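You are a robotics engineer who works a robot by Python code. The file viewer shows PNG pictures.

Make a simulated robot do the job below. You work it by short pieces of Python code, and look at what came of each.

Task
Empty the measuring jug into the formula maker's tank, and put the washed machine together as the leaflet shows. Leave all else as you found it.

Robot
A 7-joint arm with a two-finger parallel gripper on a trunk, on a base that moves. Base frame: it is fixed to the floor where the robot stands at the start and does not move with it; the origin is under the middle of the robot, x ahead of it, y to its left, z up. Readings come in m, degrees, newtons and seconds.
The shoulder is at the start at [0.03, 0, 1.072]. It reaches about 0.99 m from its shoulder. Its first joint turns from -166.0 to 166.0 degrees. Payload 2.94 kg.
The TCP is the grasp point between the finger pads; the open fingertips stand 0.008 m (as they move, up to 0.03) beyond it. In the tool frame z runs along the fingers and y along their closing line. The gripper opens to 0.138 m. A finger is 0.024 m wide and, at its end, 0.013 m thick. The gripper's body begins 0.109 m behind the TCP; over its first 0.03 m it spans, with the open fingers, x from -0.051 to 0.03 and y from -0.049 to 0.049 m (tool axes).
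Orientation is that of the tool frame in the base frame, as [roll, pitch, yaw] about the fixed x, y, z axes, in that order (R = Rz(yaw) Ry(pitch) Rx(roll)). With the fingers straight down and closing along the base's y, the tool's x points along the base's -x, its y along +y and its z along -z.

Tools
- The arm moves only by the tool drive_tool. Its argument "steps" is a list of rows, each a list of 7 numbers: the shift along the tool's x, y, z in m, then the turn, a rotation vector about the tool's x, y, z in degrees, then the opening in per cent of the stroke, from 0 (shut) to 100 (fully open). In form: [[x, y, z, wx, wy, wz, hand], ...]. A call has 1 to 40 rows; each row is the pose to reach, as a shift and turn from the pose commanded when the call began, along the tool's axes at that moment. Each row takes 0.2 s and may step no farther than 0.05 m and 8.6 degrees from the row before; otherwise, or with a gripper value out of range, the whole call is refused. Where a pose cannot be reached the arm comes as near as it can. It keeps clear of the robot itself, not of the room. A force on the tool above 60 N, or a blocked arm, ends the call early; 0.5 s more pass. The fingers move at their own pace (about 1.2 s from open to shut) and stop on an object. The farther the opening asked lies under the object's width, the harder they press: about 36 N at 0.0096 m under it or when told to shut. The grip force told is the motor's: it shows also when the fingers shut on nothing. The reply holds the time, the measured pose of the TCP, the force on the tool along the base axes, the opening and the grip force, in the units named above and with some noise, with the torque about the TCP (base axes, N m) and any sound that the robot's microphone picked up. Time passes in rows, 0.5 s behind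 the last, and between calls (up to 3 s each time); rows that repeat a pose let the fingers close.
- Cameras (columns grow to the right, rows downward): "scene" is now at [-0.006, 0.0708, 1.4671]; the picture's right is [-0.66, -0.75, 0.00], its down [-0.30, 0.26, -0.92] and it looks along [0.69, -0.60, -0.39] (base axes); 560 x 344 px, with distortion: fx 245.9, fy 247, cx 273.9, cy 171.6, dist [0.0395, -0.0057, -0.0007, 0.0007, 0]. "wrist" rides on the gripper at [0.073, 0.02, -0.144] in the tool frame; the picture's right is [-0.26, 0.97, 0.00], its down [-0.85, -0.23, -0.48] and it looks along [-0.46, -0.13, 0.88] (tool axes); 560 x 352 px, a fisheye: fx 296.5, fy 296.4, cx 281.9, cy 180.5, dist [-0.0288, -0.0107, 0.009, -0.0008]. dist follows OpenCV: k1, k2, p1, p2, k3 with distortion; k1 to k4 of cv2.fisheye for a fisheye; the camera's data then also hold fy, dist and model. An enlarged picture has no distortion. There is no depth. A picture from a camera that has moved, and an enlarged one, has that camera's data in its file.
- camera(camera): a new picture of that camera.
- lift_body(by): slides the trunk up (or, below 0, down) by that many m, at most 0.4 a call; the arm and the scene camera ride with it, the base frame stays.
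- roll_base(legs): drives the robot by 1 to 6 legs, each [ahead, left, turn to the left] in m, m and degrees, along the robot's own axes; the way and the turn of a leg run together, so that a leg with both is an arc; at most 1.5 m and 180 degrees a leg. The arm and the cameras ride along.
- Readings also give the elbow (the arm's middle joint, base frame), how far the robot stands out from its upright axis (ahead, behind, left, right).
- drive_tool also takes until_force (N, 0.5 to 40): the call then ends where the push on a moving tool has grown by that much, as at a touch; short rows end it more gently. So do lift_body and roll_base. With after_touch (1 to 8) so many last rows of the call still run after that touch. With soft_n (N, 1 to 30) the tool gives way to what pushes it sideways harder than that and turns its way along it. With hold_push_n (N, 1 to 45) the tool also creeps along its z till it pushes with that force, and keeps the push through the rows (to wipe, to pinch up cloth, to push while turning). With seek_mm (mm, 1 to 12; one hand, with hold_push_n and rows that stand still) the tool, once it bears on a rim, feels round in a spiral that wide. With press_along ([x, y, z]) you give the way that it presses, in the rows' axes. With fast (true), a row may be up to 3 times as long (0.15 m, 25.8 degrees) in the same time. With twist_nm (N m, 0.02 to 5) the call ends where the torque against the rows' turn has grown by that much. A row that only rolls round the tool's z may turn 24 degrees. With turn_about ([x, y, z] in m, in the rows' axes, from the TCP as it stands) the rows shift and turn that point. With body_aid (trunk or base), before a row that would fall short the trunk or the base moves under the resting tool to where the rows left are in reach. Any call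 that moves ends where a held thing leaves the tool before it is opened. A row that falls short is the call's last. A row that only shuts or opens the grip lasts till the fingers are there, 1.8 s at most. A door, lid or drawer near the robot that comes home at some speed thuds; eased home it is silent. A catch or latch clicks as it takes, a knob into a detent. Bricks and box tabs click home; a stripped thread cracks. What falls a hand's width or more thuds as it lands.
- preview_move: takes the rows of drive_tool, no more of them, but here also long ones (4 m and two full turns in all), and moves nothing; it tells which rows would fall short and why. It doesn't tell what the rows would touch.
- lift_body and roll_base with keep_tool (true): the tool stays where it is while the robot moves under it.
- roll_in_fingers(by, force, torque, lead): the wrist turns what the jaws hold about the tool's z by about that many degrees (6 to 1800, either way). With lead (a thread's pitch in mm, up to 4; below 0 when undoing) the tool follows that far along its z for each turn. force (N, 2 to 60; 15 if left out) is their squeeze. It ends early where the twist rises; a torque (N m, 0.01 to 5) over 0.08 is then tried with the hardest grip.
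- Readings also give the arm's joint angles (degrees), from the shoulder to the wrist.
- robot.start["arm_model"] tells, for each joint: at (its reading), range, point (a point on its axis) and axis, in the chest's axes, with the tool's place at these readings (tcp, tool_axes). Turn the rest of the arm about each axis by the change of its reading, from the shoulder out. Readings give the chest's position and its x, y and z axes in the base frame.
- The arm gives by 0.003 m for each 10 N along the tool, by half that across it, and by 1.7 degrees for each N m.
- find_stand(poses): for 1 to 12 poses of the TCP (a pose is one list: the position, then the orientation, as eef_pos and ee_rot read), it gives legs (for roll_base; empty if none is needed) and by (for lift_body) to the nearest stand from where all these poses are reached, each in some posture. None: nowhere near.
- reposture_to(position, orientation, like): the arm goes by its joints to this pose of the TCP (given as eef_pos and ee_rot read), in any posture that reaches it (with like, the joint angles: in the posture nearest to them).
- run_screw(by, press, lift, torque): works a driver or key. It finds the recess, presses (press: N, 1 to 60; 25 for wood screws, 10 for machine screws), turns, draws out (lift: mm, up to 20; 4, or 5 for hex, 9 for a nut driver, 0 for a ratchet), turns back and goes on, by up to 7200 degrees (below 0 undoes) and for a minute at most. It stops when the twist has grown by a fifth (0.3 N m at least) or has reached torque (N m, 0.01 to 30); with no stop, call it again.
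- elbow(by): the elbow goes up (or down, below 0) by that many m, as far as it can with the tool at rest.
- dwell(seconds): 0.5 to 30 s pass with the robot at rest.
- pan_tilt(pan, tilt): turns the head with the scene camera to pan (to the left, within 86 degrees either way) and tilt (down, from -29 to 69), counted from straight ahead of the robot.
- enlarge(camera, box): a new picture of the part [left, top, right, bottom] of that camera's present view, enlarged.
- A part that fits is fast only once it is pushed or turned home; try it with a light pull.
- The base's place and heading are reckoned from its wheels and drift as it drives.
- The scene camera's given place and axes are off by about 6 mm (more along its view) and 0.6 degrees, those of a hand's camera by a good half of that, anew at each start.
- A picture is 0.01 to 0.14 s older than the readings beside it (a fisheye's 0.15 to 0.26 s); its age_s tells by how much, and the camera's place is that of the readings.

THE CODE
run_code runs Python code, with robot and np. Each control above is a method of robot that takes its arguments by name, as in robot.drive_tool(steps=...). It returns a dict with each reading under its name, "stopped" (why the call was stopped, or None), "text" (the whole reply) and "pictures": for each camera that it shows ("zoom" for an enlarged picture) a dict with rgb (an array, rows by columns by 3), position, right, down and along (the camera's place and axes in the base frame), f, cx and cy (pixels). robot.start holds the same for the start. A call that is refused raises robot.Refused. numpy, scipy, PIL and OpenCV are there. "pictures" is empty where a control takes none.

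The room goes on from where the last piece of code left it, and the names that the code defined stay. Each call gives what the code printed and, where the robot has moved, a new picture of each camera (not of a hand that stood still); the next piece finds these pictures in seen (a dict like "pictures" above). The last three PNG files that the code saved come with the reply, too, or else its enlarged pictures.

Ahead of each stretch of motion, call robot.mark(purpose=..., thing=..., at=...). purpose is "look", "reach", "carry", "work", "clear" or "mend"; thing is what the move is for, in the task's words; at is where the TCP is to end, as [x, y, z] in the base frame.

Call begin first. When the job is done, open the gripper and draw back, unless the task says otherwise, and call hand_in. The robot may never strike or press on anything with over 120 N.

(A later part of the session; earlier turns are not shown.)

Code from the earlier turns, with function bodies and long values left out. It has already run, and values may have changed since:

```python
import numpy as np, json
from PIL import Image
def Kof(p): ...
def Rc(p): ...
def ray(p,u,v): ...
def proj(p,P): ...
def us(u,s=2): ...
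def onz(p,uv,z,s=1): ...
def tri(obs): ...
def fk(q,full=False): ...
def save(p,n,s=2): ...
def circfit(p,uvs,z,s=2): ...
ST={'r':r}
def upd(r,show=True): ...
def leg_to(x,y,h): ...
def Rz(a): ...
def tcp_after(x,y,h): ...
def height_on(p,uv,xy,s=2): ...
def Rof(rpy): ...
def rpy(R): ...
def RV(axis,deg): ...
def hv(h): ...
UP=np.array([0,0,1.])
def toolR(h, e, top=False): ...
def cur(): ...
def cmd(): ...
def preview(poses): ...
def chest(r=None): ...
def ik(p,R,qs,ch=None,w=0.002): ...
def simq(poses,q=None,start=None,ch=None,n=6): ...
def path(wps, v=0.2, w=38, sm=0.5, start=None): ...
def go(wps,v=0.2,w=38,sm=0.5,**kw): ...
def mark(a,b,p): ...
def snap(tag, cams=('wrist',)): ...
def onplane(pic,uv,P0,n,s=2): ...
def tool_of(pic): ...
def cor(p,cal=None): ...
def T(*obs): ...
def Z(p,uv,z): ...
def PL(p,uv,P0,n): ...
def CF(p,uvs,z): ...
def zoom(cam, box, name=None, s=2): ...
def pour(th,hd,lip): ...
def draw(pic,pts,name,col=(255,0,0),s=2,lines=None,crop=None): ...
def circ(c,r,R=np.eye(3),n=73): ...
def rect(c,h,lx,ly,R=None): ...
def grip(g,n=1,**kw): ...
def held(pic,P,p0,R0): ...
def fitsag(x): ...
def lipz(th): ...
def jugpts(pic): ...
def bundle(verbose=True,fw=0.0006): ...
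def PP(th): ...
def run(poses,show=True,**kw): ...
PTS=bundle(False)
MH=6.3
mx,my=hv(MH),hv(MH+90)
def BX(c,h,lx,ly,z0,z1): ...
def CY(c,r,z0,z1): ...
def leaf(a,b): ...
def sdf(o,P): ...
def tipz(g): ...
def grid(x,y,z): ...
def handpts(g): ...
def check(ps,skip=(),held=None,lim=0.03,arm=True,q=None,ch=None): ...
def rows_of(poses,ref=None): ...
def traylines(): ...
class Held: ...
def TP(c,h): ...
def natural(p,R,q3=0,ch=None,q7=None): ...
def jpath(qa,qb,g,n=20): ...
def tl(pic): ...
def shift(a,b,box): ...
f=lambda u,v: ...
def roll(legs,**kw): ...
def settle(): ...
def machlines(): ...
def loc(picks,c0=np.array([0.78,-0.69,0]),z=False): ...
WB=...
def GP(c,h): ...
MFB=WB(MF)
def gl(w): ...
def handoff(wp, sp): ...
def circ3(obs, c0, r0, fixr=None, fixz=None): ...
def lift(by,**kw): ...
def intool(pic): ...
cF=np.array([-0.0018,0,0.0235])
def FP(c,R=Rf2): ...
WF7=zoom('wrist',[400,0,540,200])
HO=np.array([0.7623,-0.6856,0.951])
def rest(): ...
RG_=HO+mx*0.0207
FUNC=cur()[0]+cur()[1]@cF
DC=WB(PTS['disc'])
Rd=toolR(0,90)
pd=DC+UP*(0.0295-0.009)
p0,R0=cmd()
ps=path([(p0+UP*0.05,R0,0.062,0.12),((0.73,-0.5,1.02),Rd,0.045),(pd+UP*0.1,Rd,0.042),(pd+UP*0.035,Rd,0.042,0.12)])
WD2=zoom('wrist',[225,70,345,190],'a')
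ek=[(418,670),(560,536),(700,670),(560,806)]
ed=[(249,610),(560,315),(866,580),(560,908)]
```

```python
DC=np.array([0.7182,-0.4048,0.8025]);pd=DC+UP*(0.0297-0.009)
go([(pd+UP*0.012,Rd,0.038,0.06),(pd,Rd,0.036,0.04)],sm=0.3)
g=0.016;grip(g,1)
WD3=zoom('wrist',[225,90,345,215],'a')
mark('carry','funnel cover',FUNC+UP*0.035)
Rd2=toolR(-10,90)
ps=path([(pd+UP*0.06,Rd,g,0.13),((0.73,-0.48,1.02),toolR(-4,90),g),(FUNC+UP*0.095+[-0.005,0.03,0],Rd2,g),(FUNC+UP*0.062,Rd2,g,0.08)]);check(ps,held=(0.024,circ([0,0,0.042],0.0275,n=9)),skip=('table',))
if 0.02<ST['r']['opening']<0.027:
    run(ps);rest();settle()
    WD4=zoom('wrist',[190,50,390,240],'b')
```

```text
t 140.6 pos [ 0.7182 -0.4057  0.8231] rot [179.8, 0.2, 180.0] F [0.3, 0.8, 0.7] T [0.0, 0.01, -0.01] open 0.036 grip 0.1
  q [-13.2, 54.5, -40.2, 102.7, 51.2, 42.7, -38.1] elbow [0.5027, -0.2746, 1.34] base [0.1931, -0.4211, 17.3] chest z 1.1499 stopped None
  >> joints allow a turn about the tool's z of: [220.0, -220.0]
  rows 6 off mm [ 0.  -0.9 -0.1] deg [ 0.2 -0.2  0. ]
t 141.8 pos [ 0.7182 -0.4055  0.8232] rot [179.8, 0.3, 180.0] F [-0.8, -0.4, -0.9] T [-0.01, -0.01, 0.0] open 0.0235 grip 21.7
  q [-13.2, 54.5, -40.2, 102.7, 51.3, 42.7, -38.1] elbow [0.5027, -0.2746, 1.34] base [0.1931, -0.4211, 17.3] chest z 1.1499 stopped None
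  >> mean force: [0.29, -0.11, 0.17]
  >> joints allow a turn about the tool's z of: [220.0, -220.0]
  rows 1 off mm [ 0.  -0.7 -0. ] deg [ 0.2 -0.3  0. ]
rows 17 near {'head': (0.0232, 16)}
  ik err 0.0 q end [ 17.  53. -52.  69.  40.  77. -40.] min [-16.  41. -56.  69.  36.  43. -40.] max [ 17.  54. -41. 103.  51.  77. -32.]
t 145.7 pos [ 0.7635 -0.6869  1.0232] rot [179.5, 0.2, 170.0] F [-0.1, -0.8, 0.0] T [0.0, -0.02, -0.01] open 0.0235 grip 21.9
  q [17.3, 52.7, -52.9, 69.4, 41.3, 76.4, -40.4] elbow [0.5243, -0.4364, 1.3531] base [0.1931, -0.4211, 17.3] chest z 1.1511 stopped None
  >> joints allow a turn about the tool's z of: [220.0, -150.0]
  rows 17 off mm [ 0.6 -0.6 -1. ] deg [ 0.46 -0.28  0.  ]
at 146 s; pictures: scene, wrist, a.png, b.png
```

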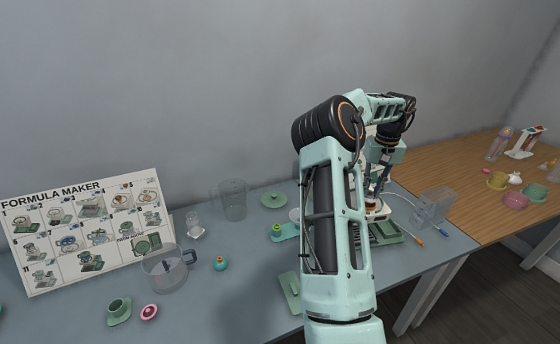

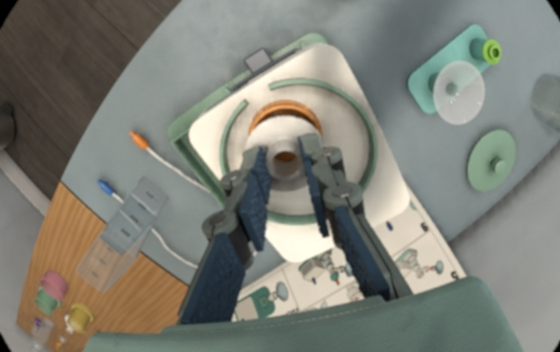

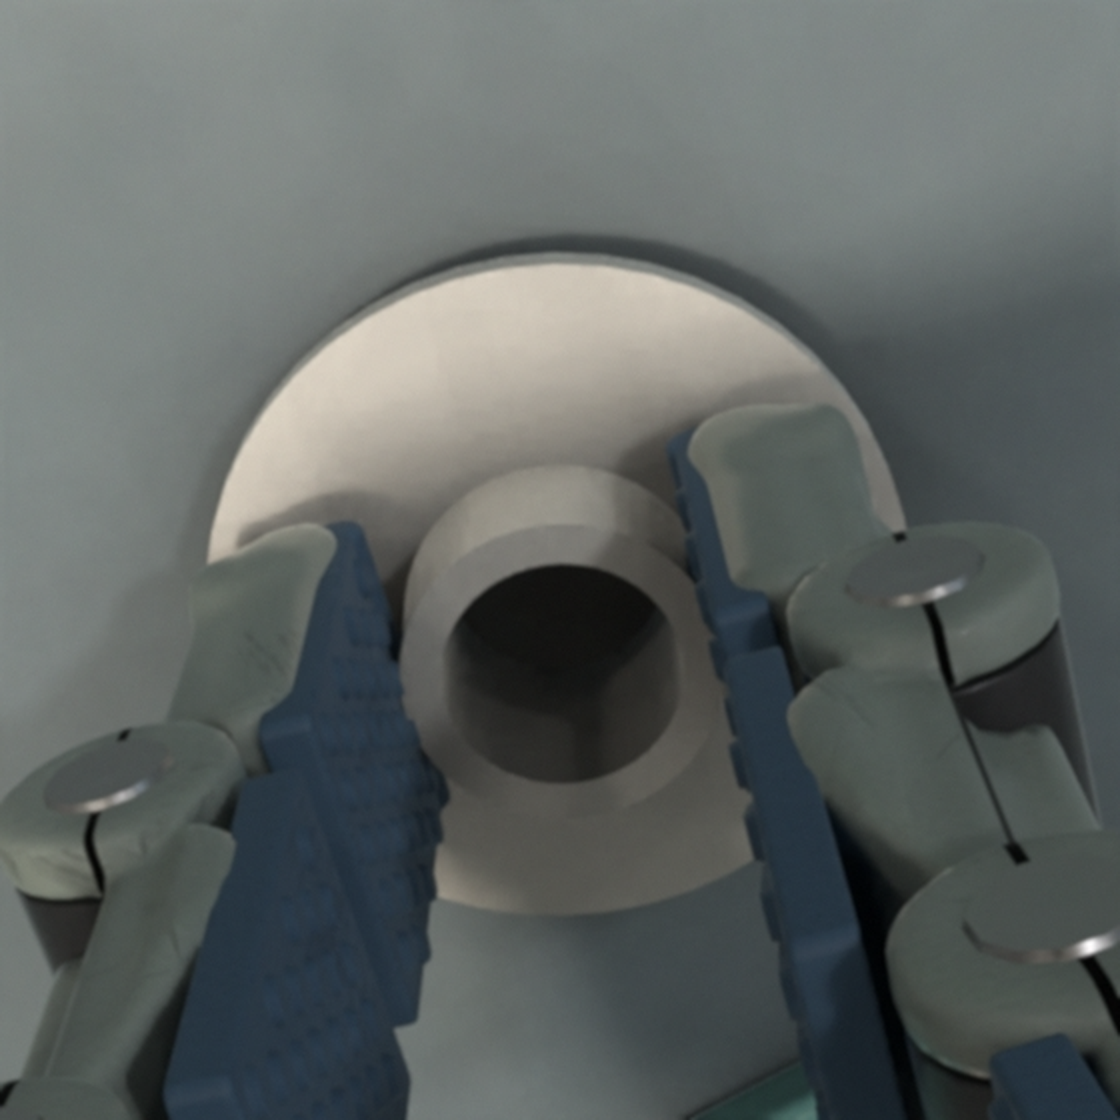

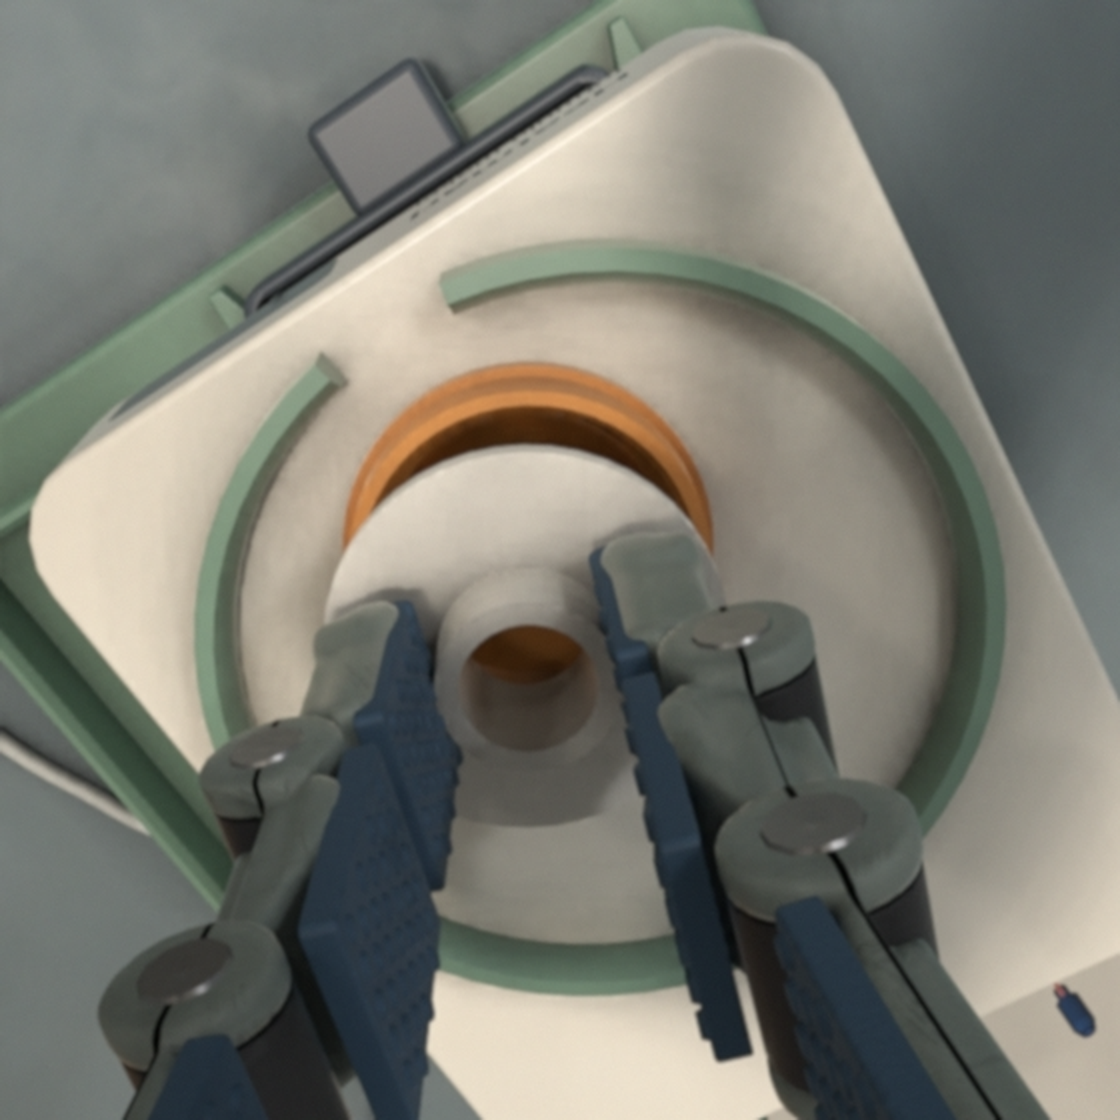

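```python
x=circ3([(intool(WD3),[(208,560),(555,264),(906,530),(560,914)])],[0,0,-0.032],0.0275,fixr=0.0275);cD=x[:3]*[-1,1,-1]
xr=circ3([(WD4,[(196,630),(600,251),(1005,610),(590,994),(439,276),(319,358)])],RG_+UP*0.008,0.064,fixr=0.064)
xf=circ3([(WD4,[(345,535),(530,361),(712,535),(400,413),(660,413)])],HO,0.029,fixz=xr[2]-0.007)
p,R=tool_of(WD4);print(p+R@cD,FUNC,xr[:3]-mx*0.0207)
```

```text
circ [ 0.0006 -0.     -0.0339  0.0275] max mm 0.04
circ [ 0.7824 -0.6824  0.9588  0.064 ] max mm 0.69
circ [ 0.7615 -0.6848  0.9518  0.0289] max mm 0.06
[ 0.7624 -0.6865  0.9895] [ 0.7629 -0.6863  0.9622] [ 0.7618 -0.6847  0.9588]
at 146 s; pictures: none, as the robot has not moved
```

```python
p0,R0=cmd();p1=p0+[-0.0008,0.0018,0]
go([(p1-UP*0.008,R0,g,0.022),(p1-UP*0.030,R0,g,0.02)],sm=0.2,until_force=5)
print('disc top above rim',(cur()[0]+cur()[1]@cD-[0.7616,-0.6848,0.9622])*1000)
WD5=zoom('wrist',[215,80,360,220],'a');SF7=zoom('scene',[345,175,400,225],'b')
```

```text
t 148.4 pos [ 0.7617 -0.6875  1.0019] rot [179.5, 0.2, 170.0] F [0.2, 0.1, 1.5] T [-0.02, -0.05, 0.0] open 0.0235 grip 22.0
  q [17.2, 53.6, -51.6, 71.5, 41.7, 73.4, -40.9] elbow [0.5263, -0.4368, 1.3478] base [0.1931, -0.4211, 17.3] chest z 1.1511 stopped stopped in row 9: the force on the tool changed by as much as was asked; the commanded pose now lies on the row's line, as far along as the tool got
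  >> joints allow a turn about the tool's z of: [220.0, -180.0]
  >> stopped in row 9: the force on the tool changed by as much as was asked; the commanded pose now lies on the row's line, as far along as the tool got
disc top above rim [ 0.8851 -2.5776  5.7988]
at 148 s; pictures: scene, wrist, a.png, b.png
```

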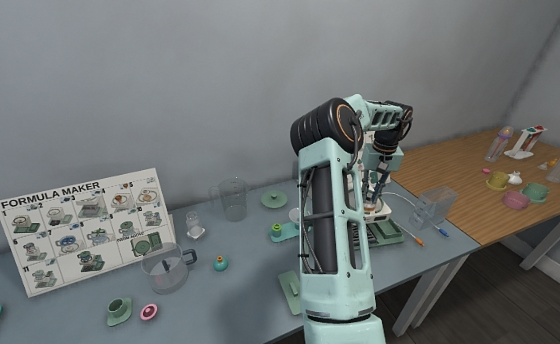

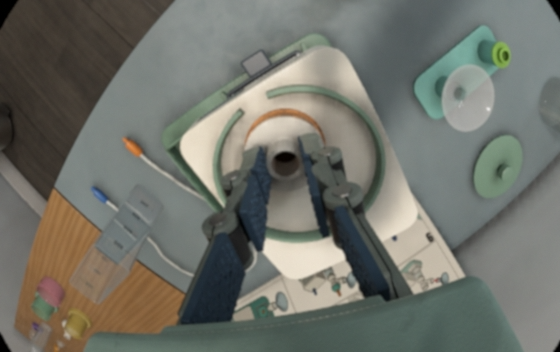

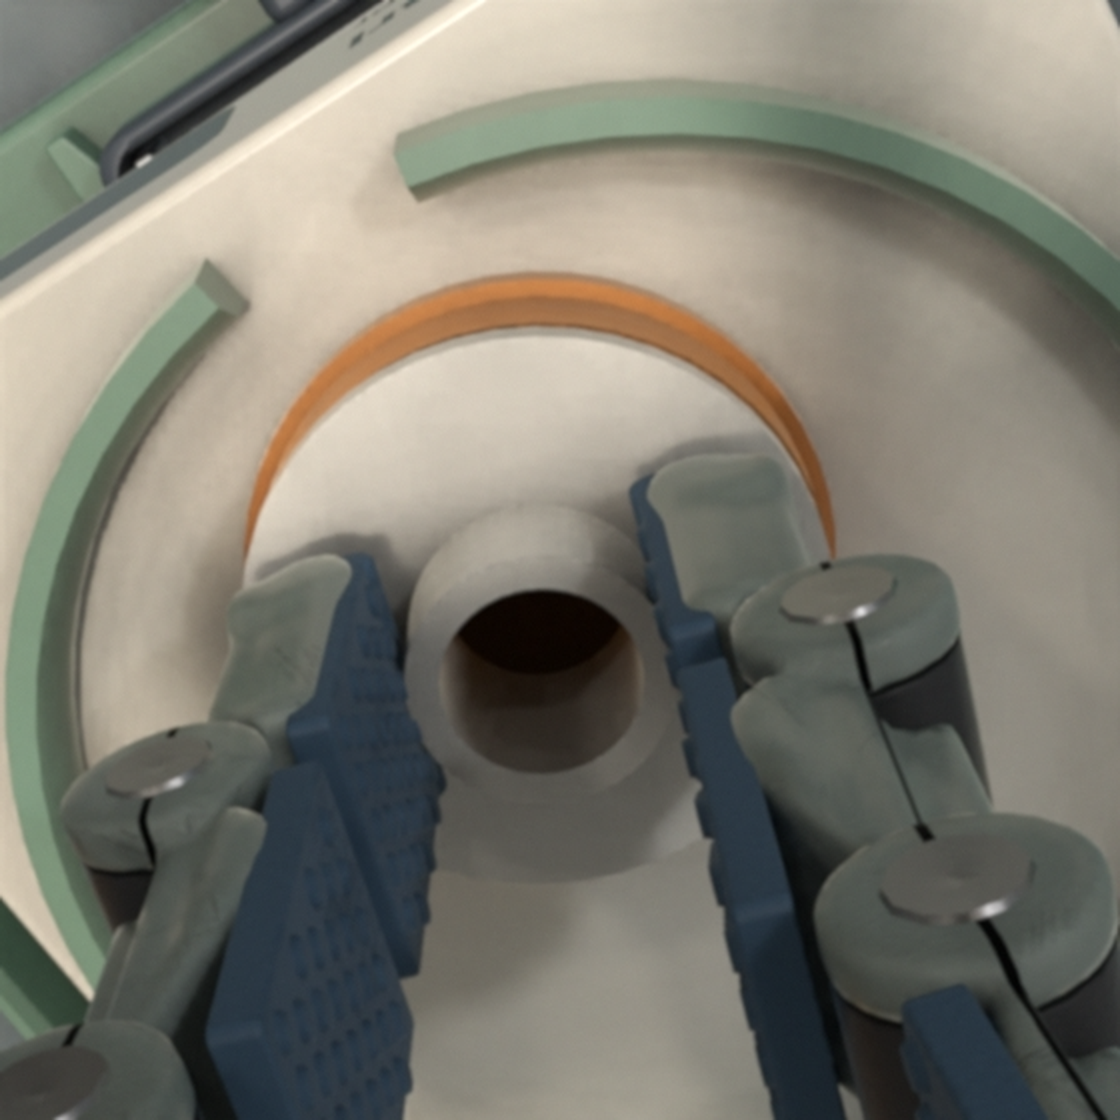

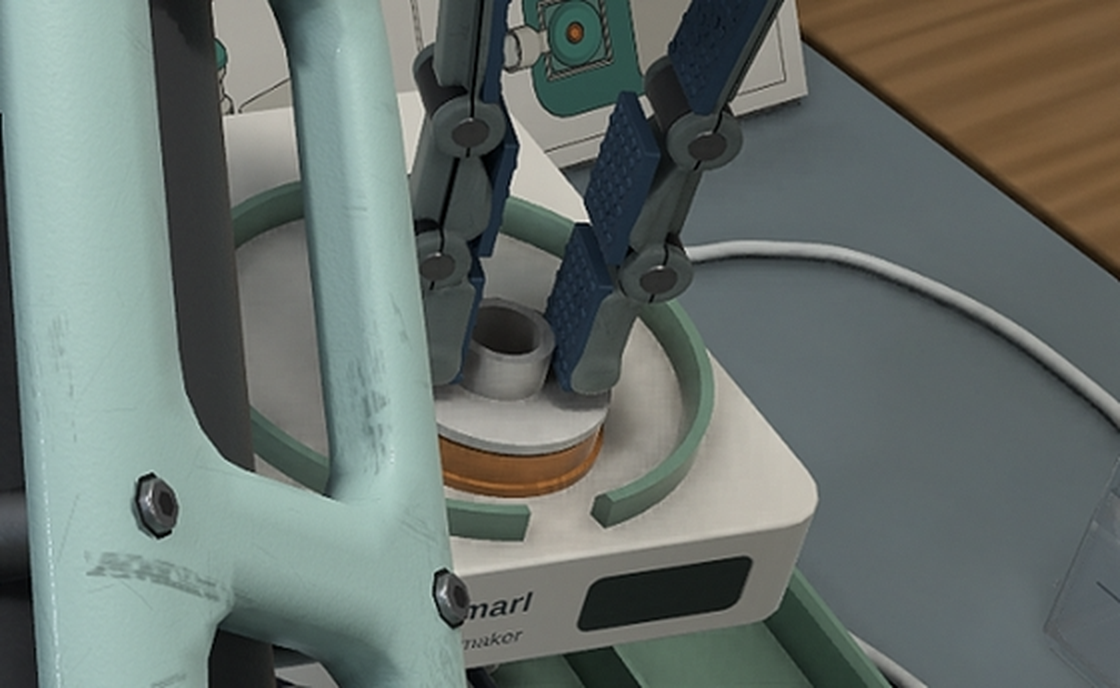

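```python
SF8=zoom('scene',[360,196,384,214],'a')
it=intool(WD5)
xf=circ3([(it,[(245,555),(540,271),(835,550),(330,360),(750,360)])],[0,0,-0.05],0.029,fixr=0.029)
xd=circ3([(it,[(243,590),(540,334),(540,883),(330,412),(750,412)])],[0,0,-0.034],0.0275,fixr=0.0275)
xr=circ3([(it,[(7,690),(680,97),(393,152),(1110,258),(195,283),(80,985)])],[0.02,0,-0.04],0.064,fixr=0.064)
```

```text
circ [ 0.0005  0.0003 -0.048   0.029 ] max mm 0.33
circ [ 0.0002  0.0001 -0.0332  0.0275] max mm 0.11
circ [ 0.0208  0.006  -0.0402  0.064 ] max mm 0.5
at 148 s; pictures: a.png
```

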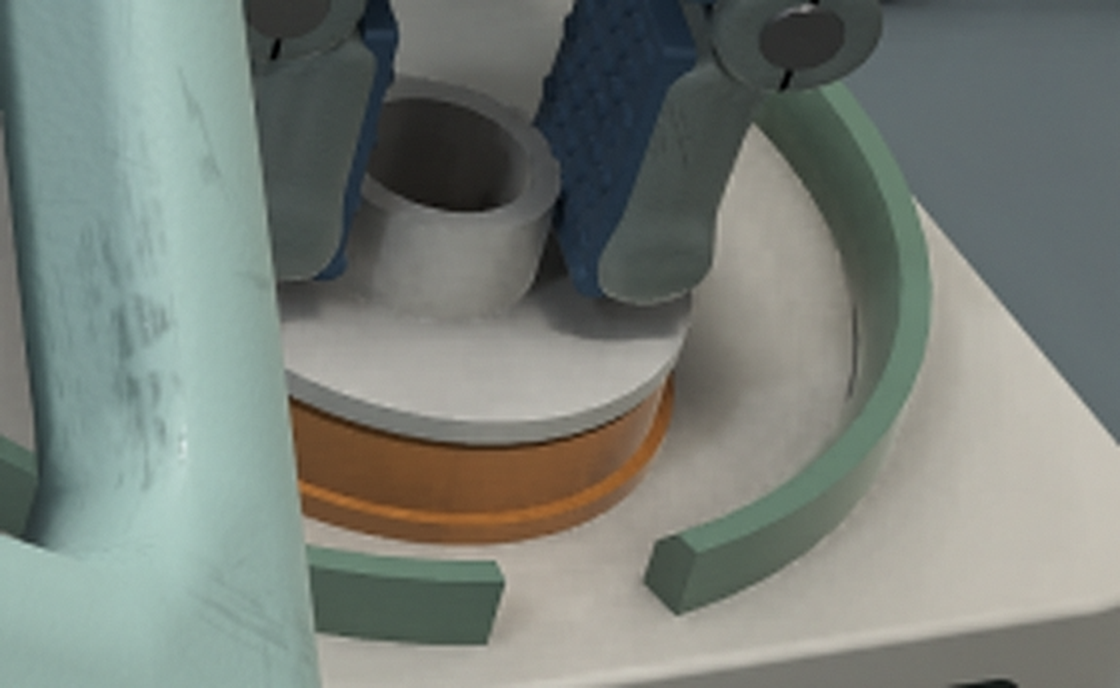

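```python
p0,R0=cmd();mark('work','funnel cover',p0-UP*0.001)
run([(p0-UP*d,R0,g) for d in (0.0015,0.003,0.0045,0.005)])
SF9=zoom('scene',[360,196,384,214],'a')
```

```text
t 149.5 pos [ 0.7615 -0.6873  1.0017] rot [179.7, 0.5, 170.0] F [0.5, -1.0, 9.8] T [-0.03, 0.01, 0.01] open 0.0235 grip 21.7
  q [17.1, 53.6, -51.6, 71.7, 41.7, 73.1, -41.0] elbow [0.5253, -0.4347, 1.3483] base [0.1931, -0.4211, 17.3] chest z 1.1517 stopped None
  >> joints allow a turn about the tool's z of: [220.0, -180.0]
  rows 4 off mm [ 0.6 -2.6  4.8] deg [-0.14 -0.36  0.01]
at 150 s; pictures: scene, wrist, a.png
```

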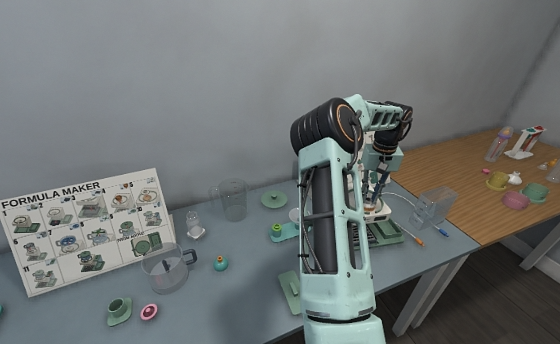

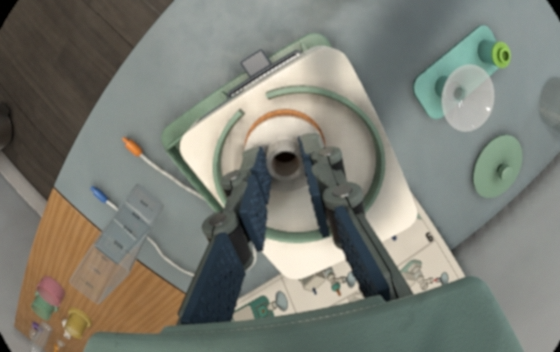

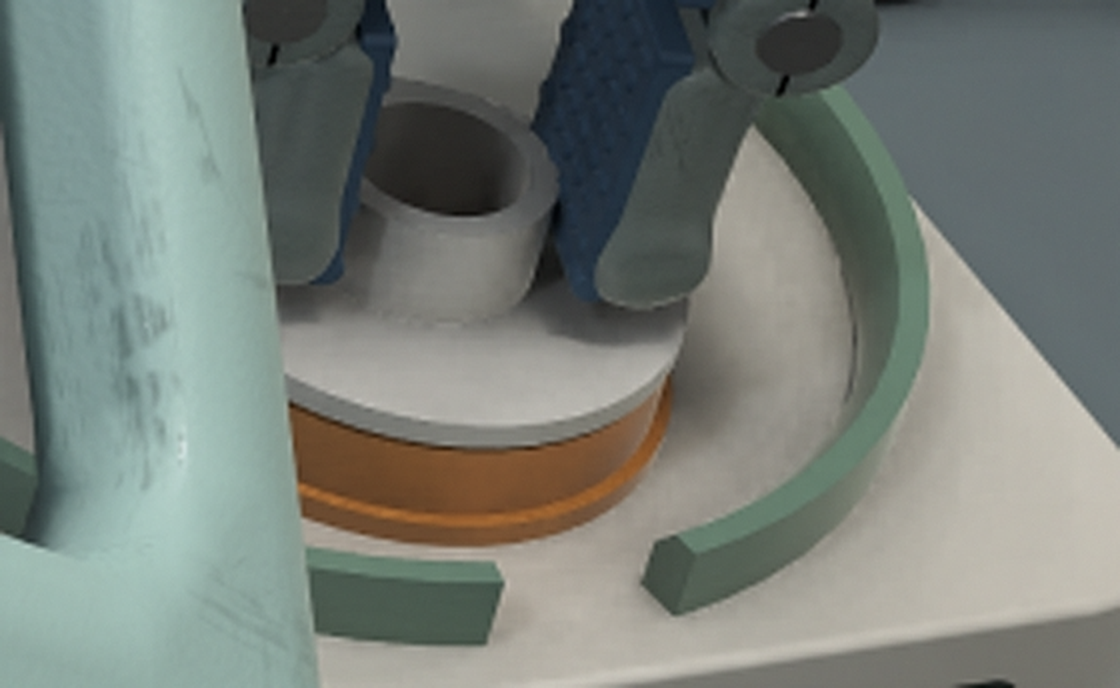

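```python
pN=p0.copy()
run([(pN-UP*d,R0,g) for d in (0.007,0.009)])
SF9b=zoom('scene',[360,196,384,214],'b')
run([(pN+UP*d,R0,g) for d in (-0.004,0.0,0.002,0.003)])
SF10=zoom('scene',[360,196,384,214],'a')
```

```text
t 150.3 pos [ 0.7618 -0.6851  0.9988] rot [179.7, 0.7, 170.0] F [-0.3, 1.0, 14.3] T [0.0, -0.03, -0.06] open 0.0235 grip 22.3
  q [17.2, 53.7, -51.4, 71.8, 41.9, 72.8, -41.0] elbow [0.527, -0.4376, 1.3464] base [0.1931, -0.421, 17.3] chest z 1.1517 stopped None
  >> joints allow a turn about the tool's z of: [220.0, -180.0]
  >> heard: snap
  rows 2 off mm [ 0.9 -0.4  5.9] deg [-0.18 -0.56  0.01]
t 151.3 pos [ 0.7614 -0.6859  1.0041] rot [179.6, 0.4, 170.0] F [1.5, 1.0, -1.0] T [0.02, -0.08, -0.01] open 0.0235 grip 21.6
  q [17.3, 53.1, -51.4, 71.5, 41.4, 73.6, -40.8] elbow [0.5242, -0.4366, 1.3501] base [0.1931, -0.421, 17.3] chest z 1.1516 stopped None
  >> joints allow a turn about the tool's z of: [220.0, -180.0]
  rows 4 off mm [ 0.5 -1.2 -0.8] deg [-0.03 -0.28  0.01]
at 151 s; pictures: scene, wrist, b.png, a.png
```

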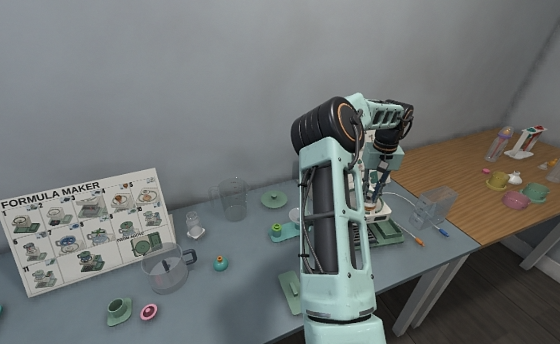

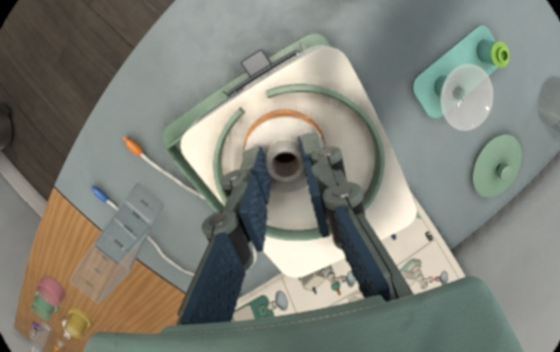

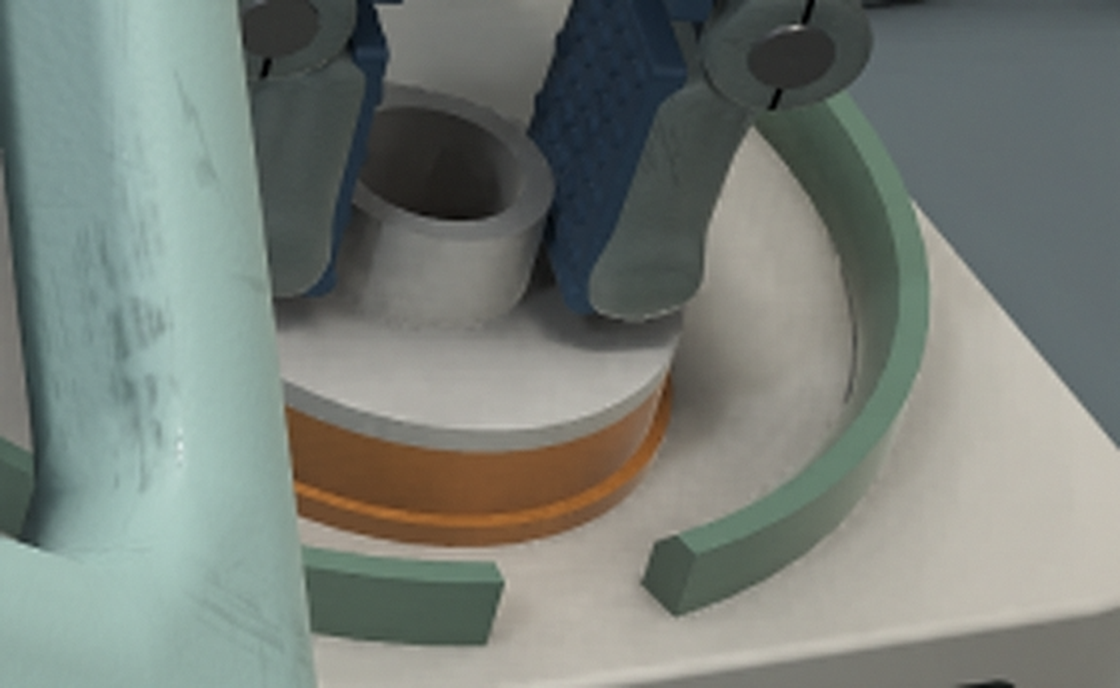

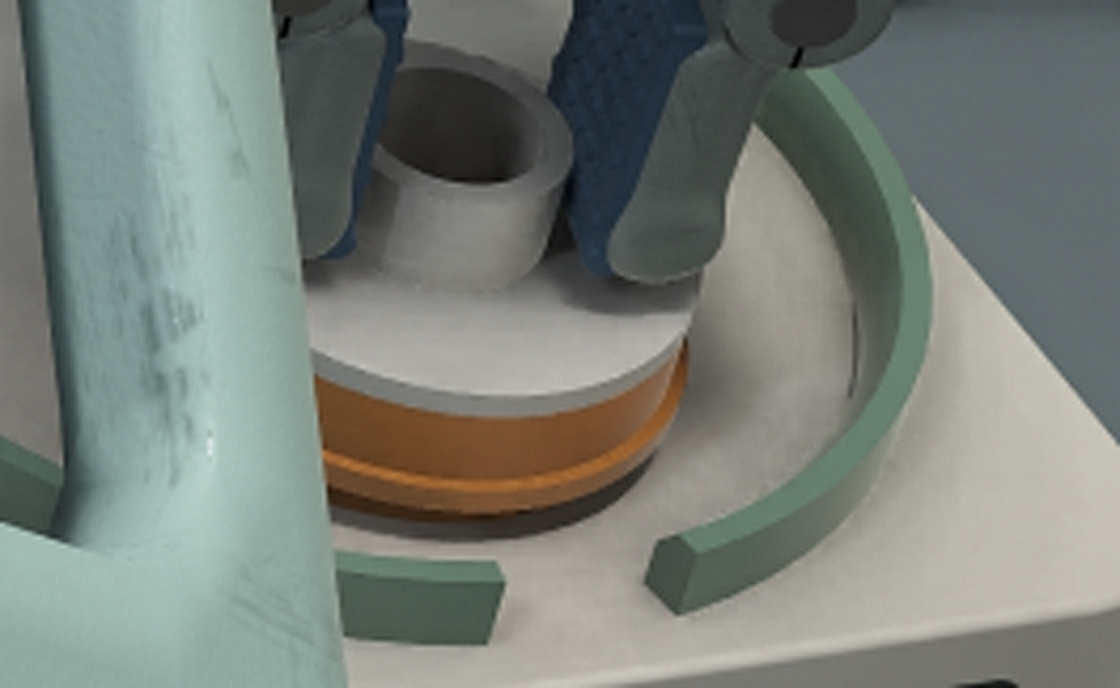

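```python
mark('work','funnel',pN-UP*0.003)
run([(pN-UP*d,R0,g) for d in (0.0,0.003,0.006,0.009,0.012,0.0145,0.016)])
SF11=zoom('scene',[360,196,384,214],'a')
```

```text
t 152.9 pos [ 0.7619 -0.6862  0.9941] rot [179.8, 0.6, 169.8] F [-0.3, 1.6, 19.2] T [-0.02, 0.0, -0.01] open 0.0235 grip 21.6
  q [17.3, 53.9, -50.8, 72.0, 41.6, 72.1, -40.7] elbow [0.5272, -0.4378, 1.3481] base [0.1931, -0.421, 17.3] chest z 1.1513 stopped None
  >> joints allow a turn about the tool's z of: [220.0, -180.0]
  rows 7 off mm [ 1.  -1.5  8.2] deg [-0.26 -0.45 -0.19]
at 153 s; pictures: scene, wrist, a.png
```

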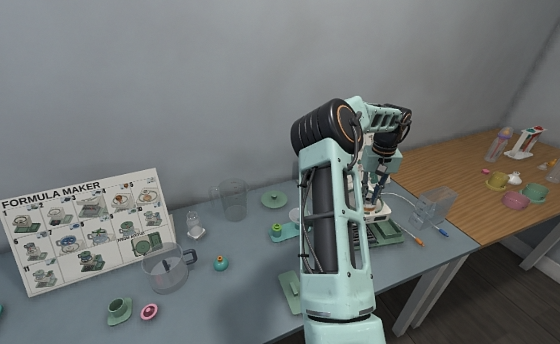

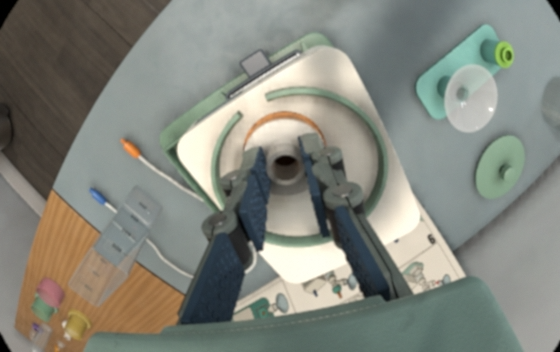

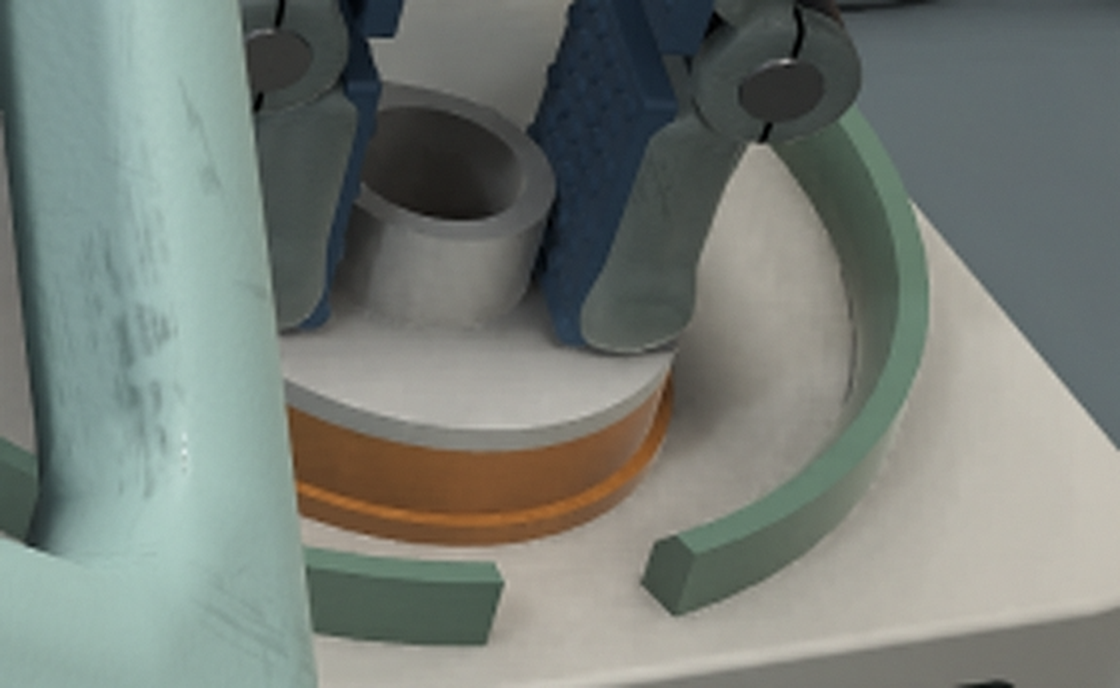

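```python
Rp=toolR(MH,42);tz=tipz(0.004)
upc=np.array([-0.012,0,tz]);lowc=np.array([0.012,0,tz])
ptab=MFB-mx*0.1075+UP*0.808-Rp@upc
pgr=MFB-mx*0.054+UP*0.816-Rp@lowc
pf0=cur()[0]+UP*0.0005;ST['g']=0.034
w1=[(pf0+UP*0.035,R0,0.034,0.1),(pf0+UP*0.03-mx*0.1,toolR(0,70),0.012,0.15),(ptab-mx*0.03+UP*0.035,Rp,0.004,0.15),(ptab-mx*0.008,Rp,0.004,0.08)]
ps=path(w1,start=(pf0,R0));q=check(ps);ST['g']=0.004
p2=path([(ptab,Rp,None),(ptab-mx*0.008+UP*0.035,Rp,None),(pgr+UP*0.008,Rp,None),(pgr,Rp,None)],start=ps[-1][:2],v=0.06);check(p2,q=q);preview(ps+p2);ST['g']=g
```

```text
rows 16 near {'col': (0.0282, 0), 'head': (0.0097, 0), 'table': (0.0072, 15), 'mbase': (0.0129, 15), 'tray': (0.0282, 15)}
  ik err 0.0 q end [  46.   58.  -26.  119.  119.   63. -159.] min [  15.   29.  -52.   71.   41.   41. -159.] max [ 46.  58. -26. 124. 119.  74. -40.]
rows 14 near {'table': (0.0073, 0), 'mbase': (0.0117, 0), 'tray': (-0.0015, 13), 'head': (0.0239, 11)}
  ik err 0.0 q end [  41.   55.  -24.  112.  119.   54. -149.] min [  41.   52.  -27.  112.  116.   54. -159.] max [  46.   58.  -24.  121.  119.   62. -149.]
every row is in reach
at 153 s; pictures: scene, wrist
```

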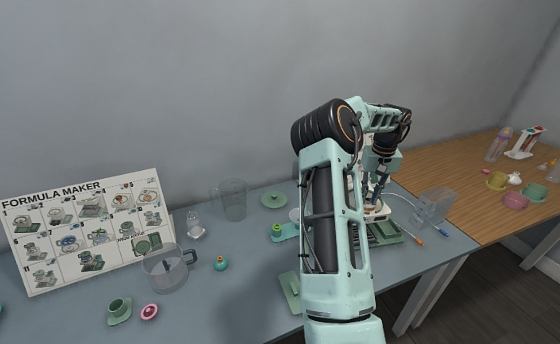

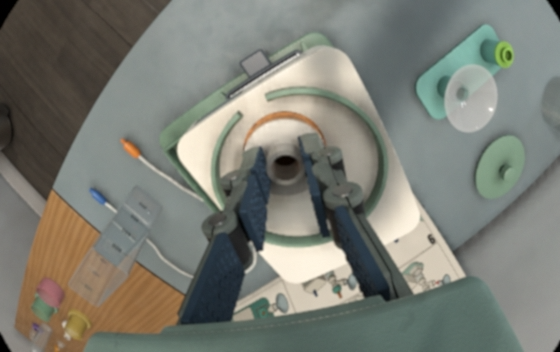

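```python
Rp=toolR(MH-6,54)
ptab=MFB-mx*0.1075+UP*0.808-Rp@upc
pgr=MFB-mx*0.070+UP*0.816-Rp@lowc
ST['g']=0.034
w1=[(pf0+UP*0.035,R0,0.034,0.1),(pf0+UP*0.03-mx*0.1,toolR(-3,72),0.012,0.15),(ptab-mx*0.03+UP*0.035,Rp,0.004,0.15),(ptab-mx*0.009,Rp,0.004,0.08)]
ps=path(w1,start=(pf0,R0));q=check(ps);ST['g']=0.004
p2=path([(ptab,Rp,None),(ptab-mx*0.008+UP*0.03,Rp,None),(pgr+UP*0.008,Rp,None),(pgr,Rp,None)],start=ps[-1][:2],v=0.06);check(p2,q=q);preview(ps+p2);ST['g']=g
```

```text
rows 16 near {'col': (0.0281, 0), 'head': (0.0096, 0), 'table': (0.0109, 15), 'mbase': (0.0125, 15), 'tray': (0.0276, 15)}
  ik err 0.0 q end [  37.   52.  -30.  120.  115.   47. -144.] min [  14.   30.  -52.   71.   41.   38. -144.] max [ 37.  54. -30. 123. 115.  74. -40.]
rows 12 near {'table': (0.0111, 0), 'mbase': (0.0112, 0), 'tray': (-0.0015, 11), 'head': (0.0117, 11)}
  ik err 0.0 q end [  34.   50.  -28.  112.  110.   40. -132.] min [  33.   47.  -30.  112.  109.   40. -144.] max [  37.   52.  -28.  121.  115.   46. -131.]
every row is in reach
at 153 s; pictures: scene, wrist
```

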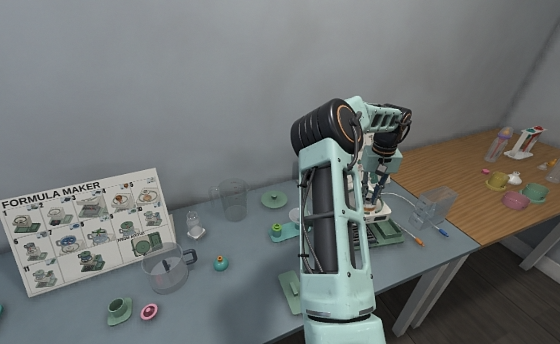

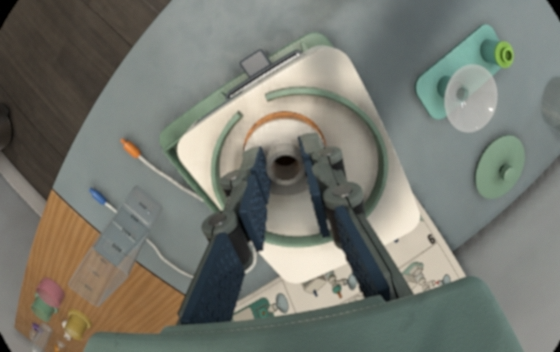

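```python
mark('clear','funnel cover',pf0+UP*0.035)
run([(pf0-UP*0.004,R0,g),(pf0-UP*0.001,R0,g),(pf0-UP*0.001,R0,0.034)],show=False)
w1=[(pf0+UP*0.035,R0,0.034,0.1),(pf0+UP*0.03-mx*0.1,toolR(-3,72),0.012,0.15),(ptab-mx*0.03+UP*0.035,Rp,0.0,0.15),(ptab-mx*0.011,Rp,0.0,0.08)]
ps=path(w1);run(ps[:3],show=False);mark('work','drip tray',ptab);run(ps[3:])
ST1=zoom('scene',[325,200,410,275],'a');WT1=zoom('wrist',[170,60,420,270],'b')
```

```text
t 157.8 pos [ 0.6628 -0.6967  0.8223] rot [-179.7, 35.9, -179.4] F [-0.4, 0.3, -0.1] T [0.03, -0.05, 0.03] open 0.0 grip 29.0
  q [40.2, 50.4, -25.9, 120.0, 115.2, 44.1, -146.0] elbow [0.4922, -0.541, 1.3579] base [0.1931, -0.421, 17.3] chest z 1.1522 stopped None
  >> joints allow a turn about the tool's z of: [360.0, -80.0]
  rows 13 off mm [ 2.1 -1.6 -1.2] deg [-0.24  0.1   0.12]
at 158 s; pictures: scene, wrist, a.png, b.png
```

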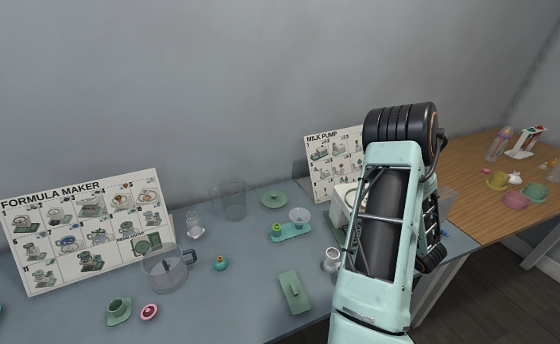

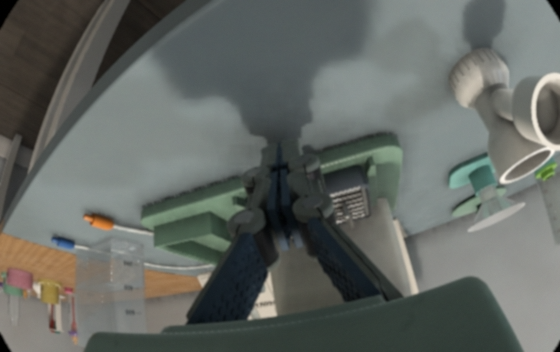

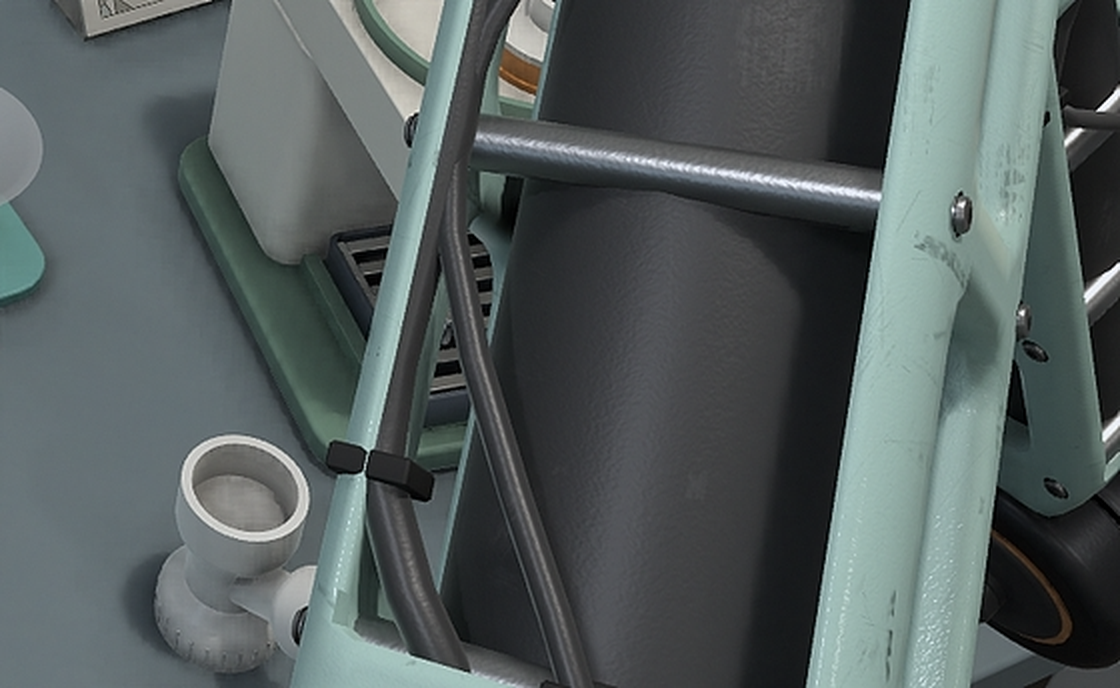

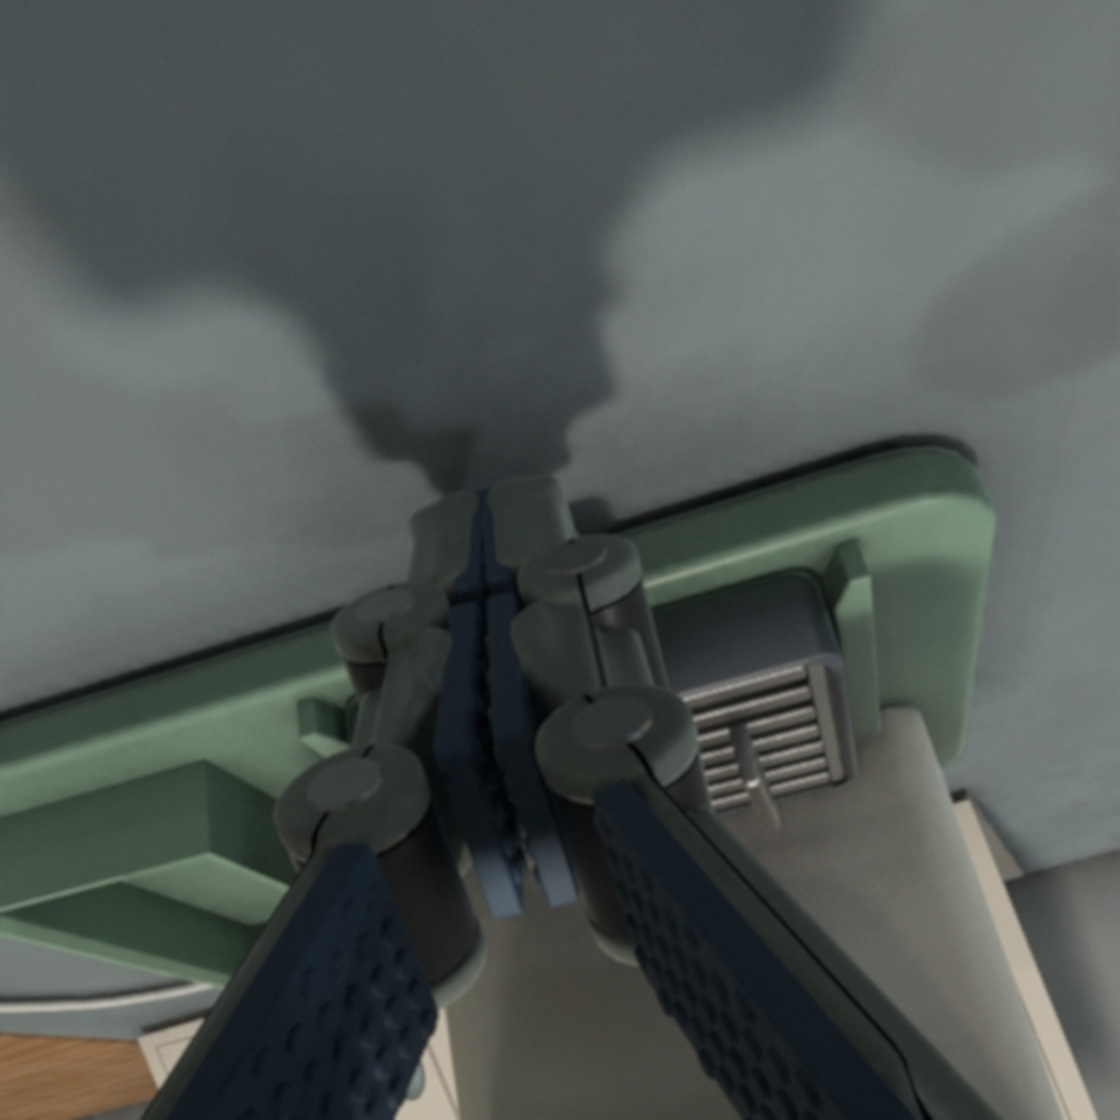

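```python
PTS['sFLb']=np.array([0.7374,-0.7794,0.7987])
d=handoff([(WT1,WB(PTS[k]),uv) for k,uv in dict(lrail=(846,540),rrail=(306,700),sFL=(210,854),sFLb=(208,760)).items()],[])
settle()
go([(ptab-d+UP*0.001-mx*0.003,Rp,0,0.02),(ptab-d+UP*0.001+mx*0.008,Rp,0,0.008)],sm=0.1,until_force=18)
print((cur()[0]-(ptab-d))@mx)
ST2=zoom('scene',[325,200,410,275]);print('machine',shift(ST1,ST2,(85,20,150,140)),'tray',shift(ST1,ST2,(160,110,190,150)),'pump',shift(ST1,ST2,(75,210,140,340)))
Image.new('RGB',(8,8)).save('a.png')
```

```text
hand off mm [ 0.6393 -0.1214  3.7508] [0.1 0.6 0.4 0.3]
t 160.1 pos [ 0.6732 -0.6934  0.8225] rot [-179.7, 35.9, -179.5] F [-10.3, 1.1, 2.3] T [0.0, 0.11, 0.06] open 0.0 grip 29.8
  q [39.3, 50.6, -25.4, 118.8, 115.4, 42.9, -144.7] elbow [0.4934, -0.5331, 1.3566] base [0.193, -0.421, 17.3] chest z 1.1498 stopped None
  >> joints allow a turn about the tool's z of: [360.0, -80.0]
  rows 10 off mm [-5.8 -0.5  1.7] deg [-0.24  0.1   0.02]
0.0022097119340233843
Traceback (most recent call last):
  File "code82", line 7, in <module>
    ST2=zoom('scene',[325,200,410,275]);print('machine',shift(ST1,ST2,(85,20,150,140)),'tray',shift(ST1,ST2,(160,110,190,150)),'pump',shift(ST1,ST2,(75,210,140,340)))
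                                                                                              ~~~~~^^^^^^^^^^^^^^^^^^^^^^^^^^^
  File "code48", line 10, in shift
    return cv2.findTransformECC(f(a),f(b),np.eye(2,3,dtype=np.float32),cv2.MOTION_TRANSLATION)[1][:,2]
           ~~~~~~~~~~~~~~~~~~~~^^^^^^^^^^^^^^^^^^^^^^^^^^^^^^^^^^^^^^^^^^^^^^^^^^^^^^^^^^^^^^^
cv2.error: OpenCV(4.12.0) /io/opencv/modules/video/src/ecc.cpp:589: error: (-7:Iterations do not converge) The algorithm stopped before its convergence. The correlation is going to be minimized. Images may be uncorrelated or non-overlapped in function 'findTransformECC'
at 160 s; pictures: scene, wrist, 375_zoom.png
```

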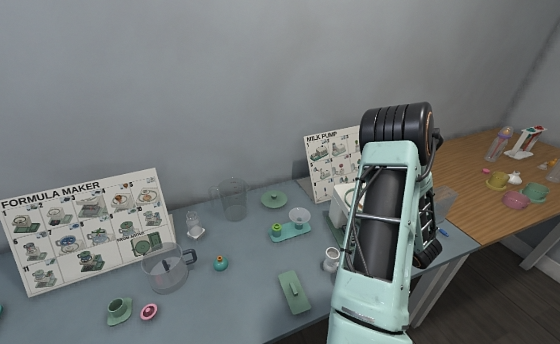

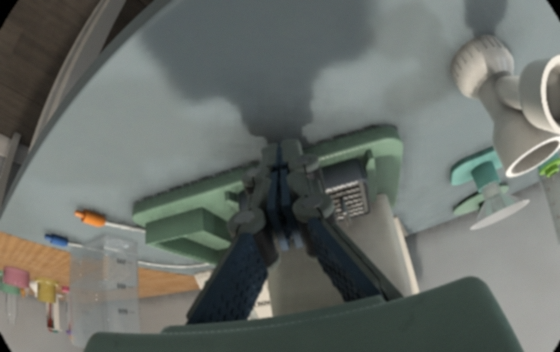

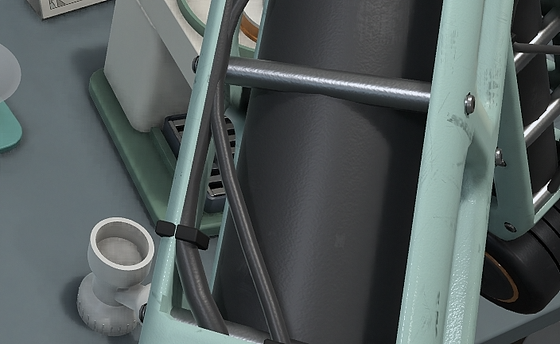

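```python
print('machine',shift(ST1,ST2,(85,20,150,140)),'pump',shift(ST1,ST2,(75,210,130,330)))
```

```text
machine [-0.3156  0.0682] pump [-0.3285 -0.3027]
at 160 s; pictures: none, as the robot has not moved
```

```python
p0,R0=cmd()
run([(p0+mx*x,R0,0) for x in (0.0015,0.003,0.0045)])
ST3=zoom('scene',[325,200,410,275]);print('machine',shift(ST1,ST3,(85,20,150,140)),'pump',shift(ST1,ST3,(75,210,130,330)))
Image.new('RGB',(8,8)).save('a.png')
```

```text
t 160.9 pos [ 0.6736 -0.6934  0.8226] rot [-179.8, 35.5, -179.5] F [-20.5, 1.2, 5.2] T [0.01, 0.28, 0.11] open 0.0 grip 29.5
  q [39.2, 50.6, -25.4, 118.4, 114.7, 42.4, -143.7] elbow [0.4964, -0.5325, 1.3561] base [0.193, -0.421, 17.3] chest z 1.1505 stopped None
  >> joints allow a turn about the tool's z of: [360.0, -80.0]
  rows 3 off mm [-9.8 -1.   1.8] deg [-0.17  0.5   0.08]
machine [-0.3485 -0.0431] pump [-0.4033 -0.5863]
at 161 s; pictures: scene, wrist, a.png
```

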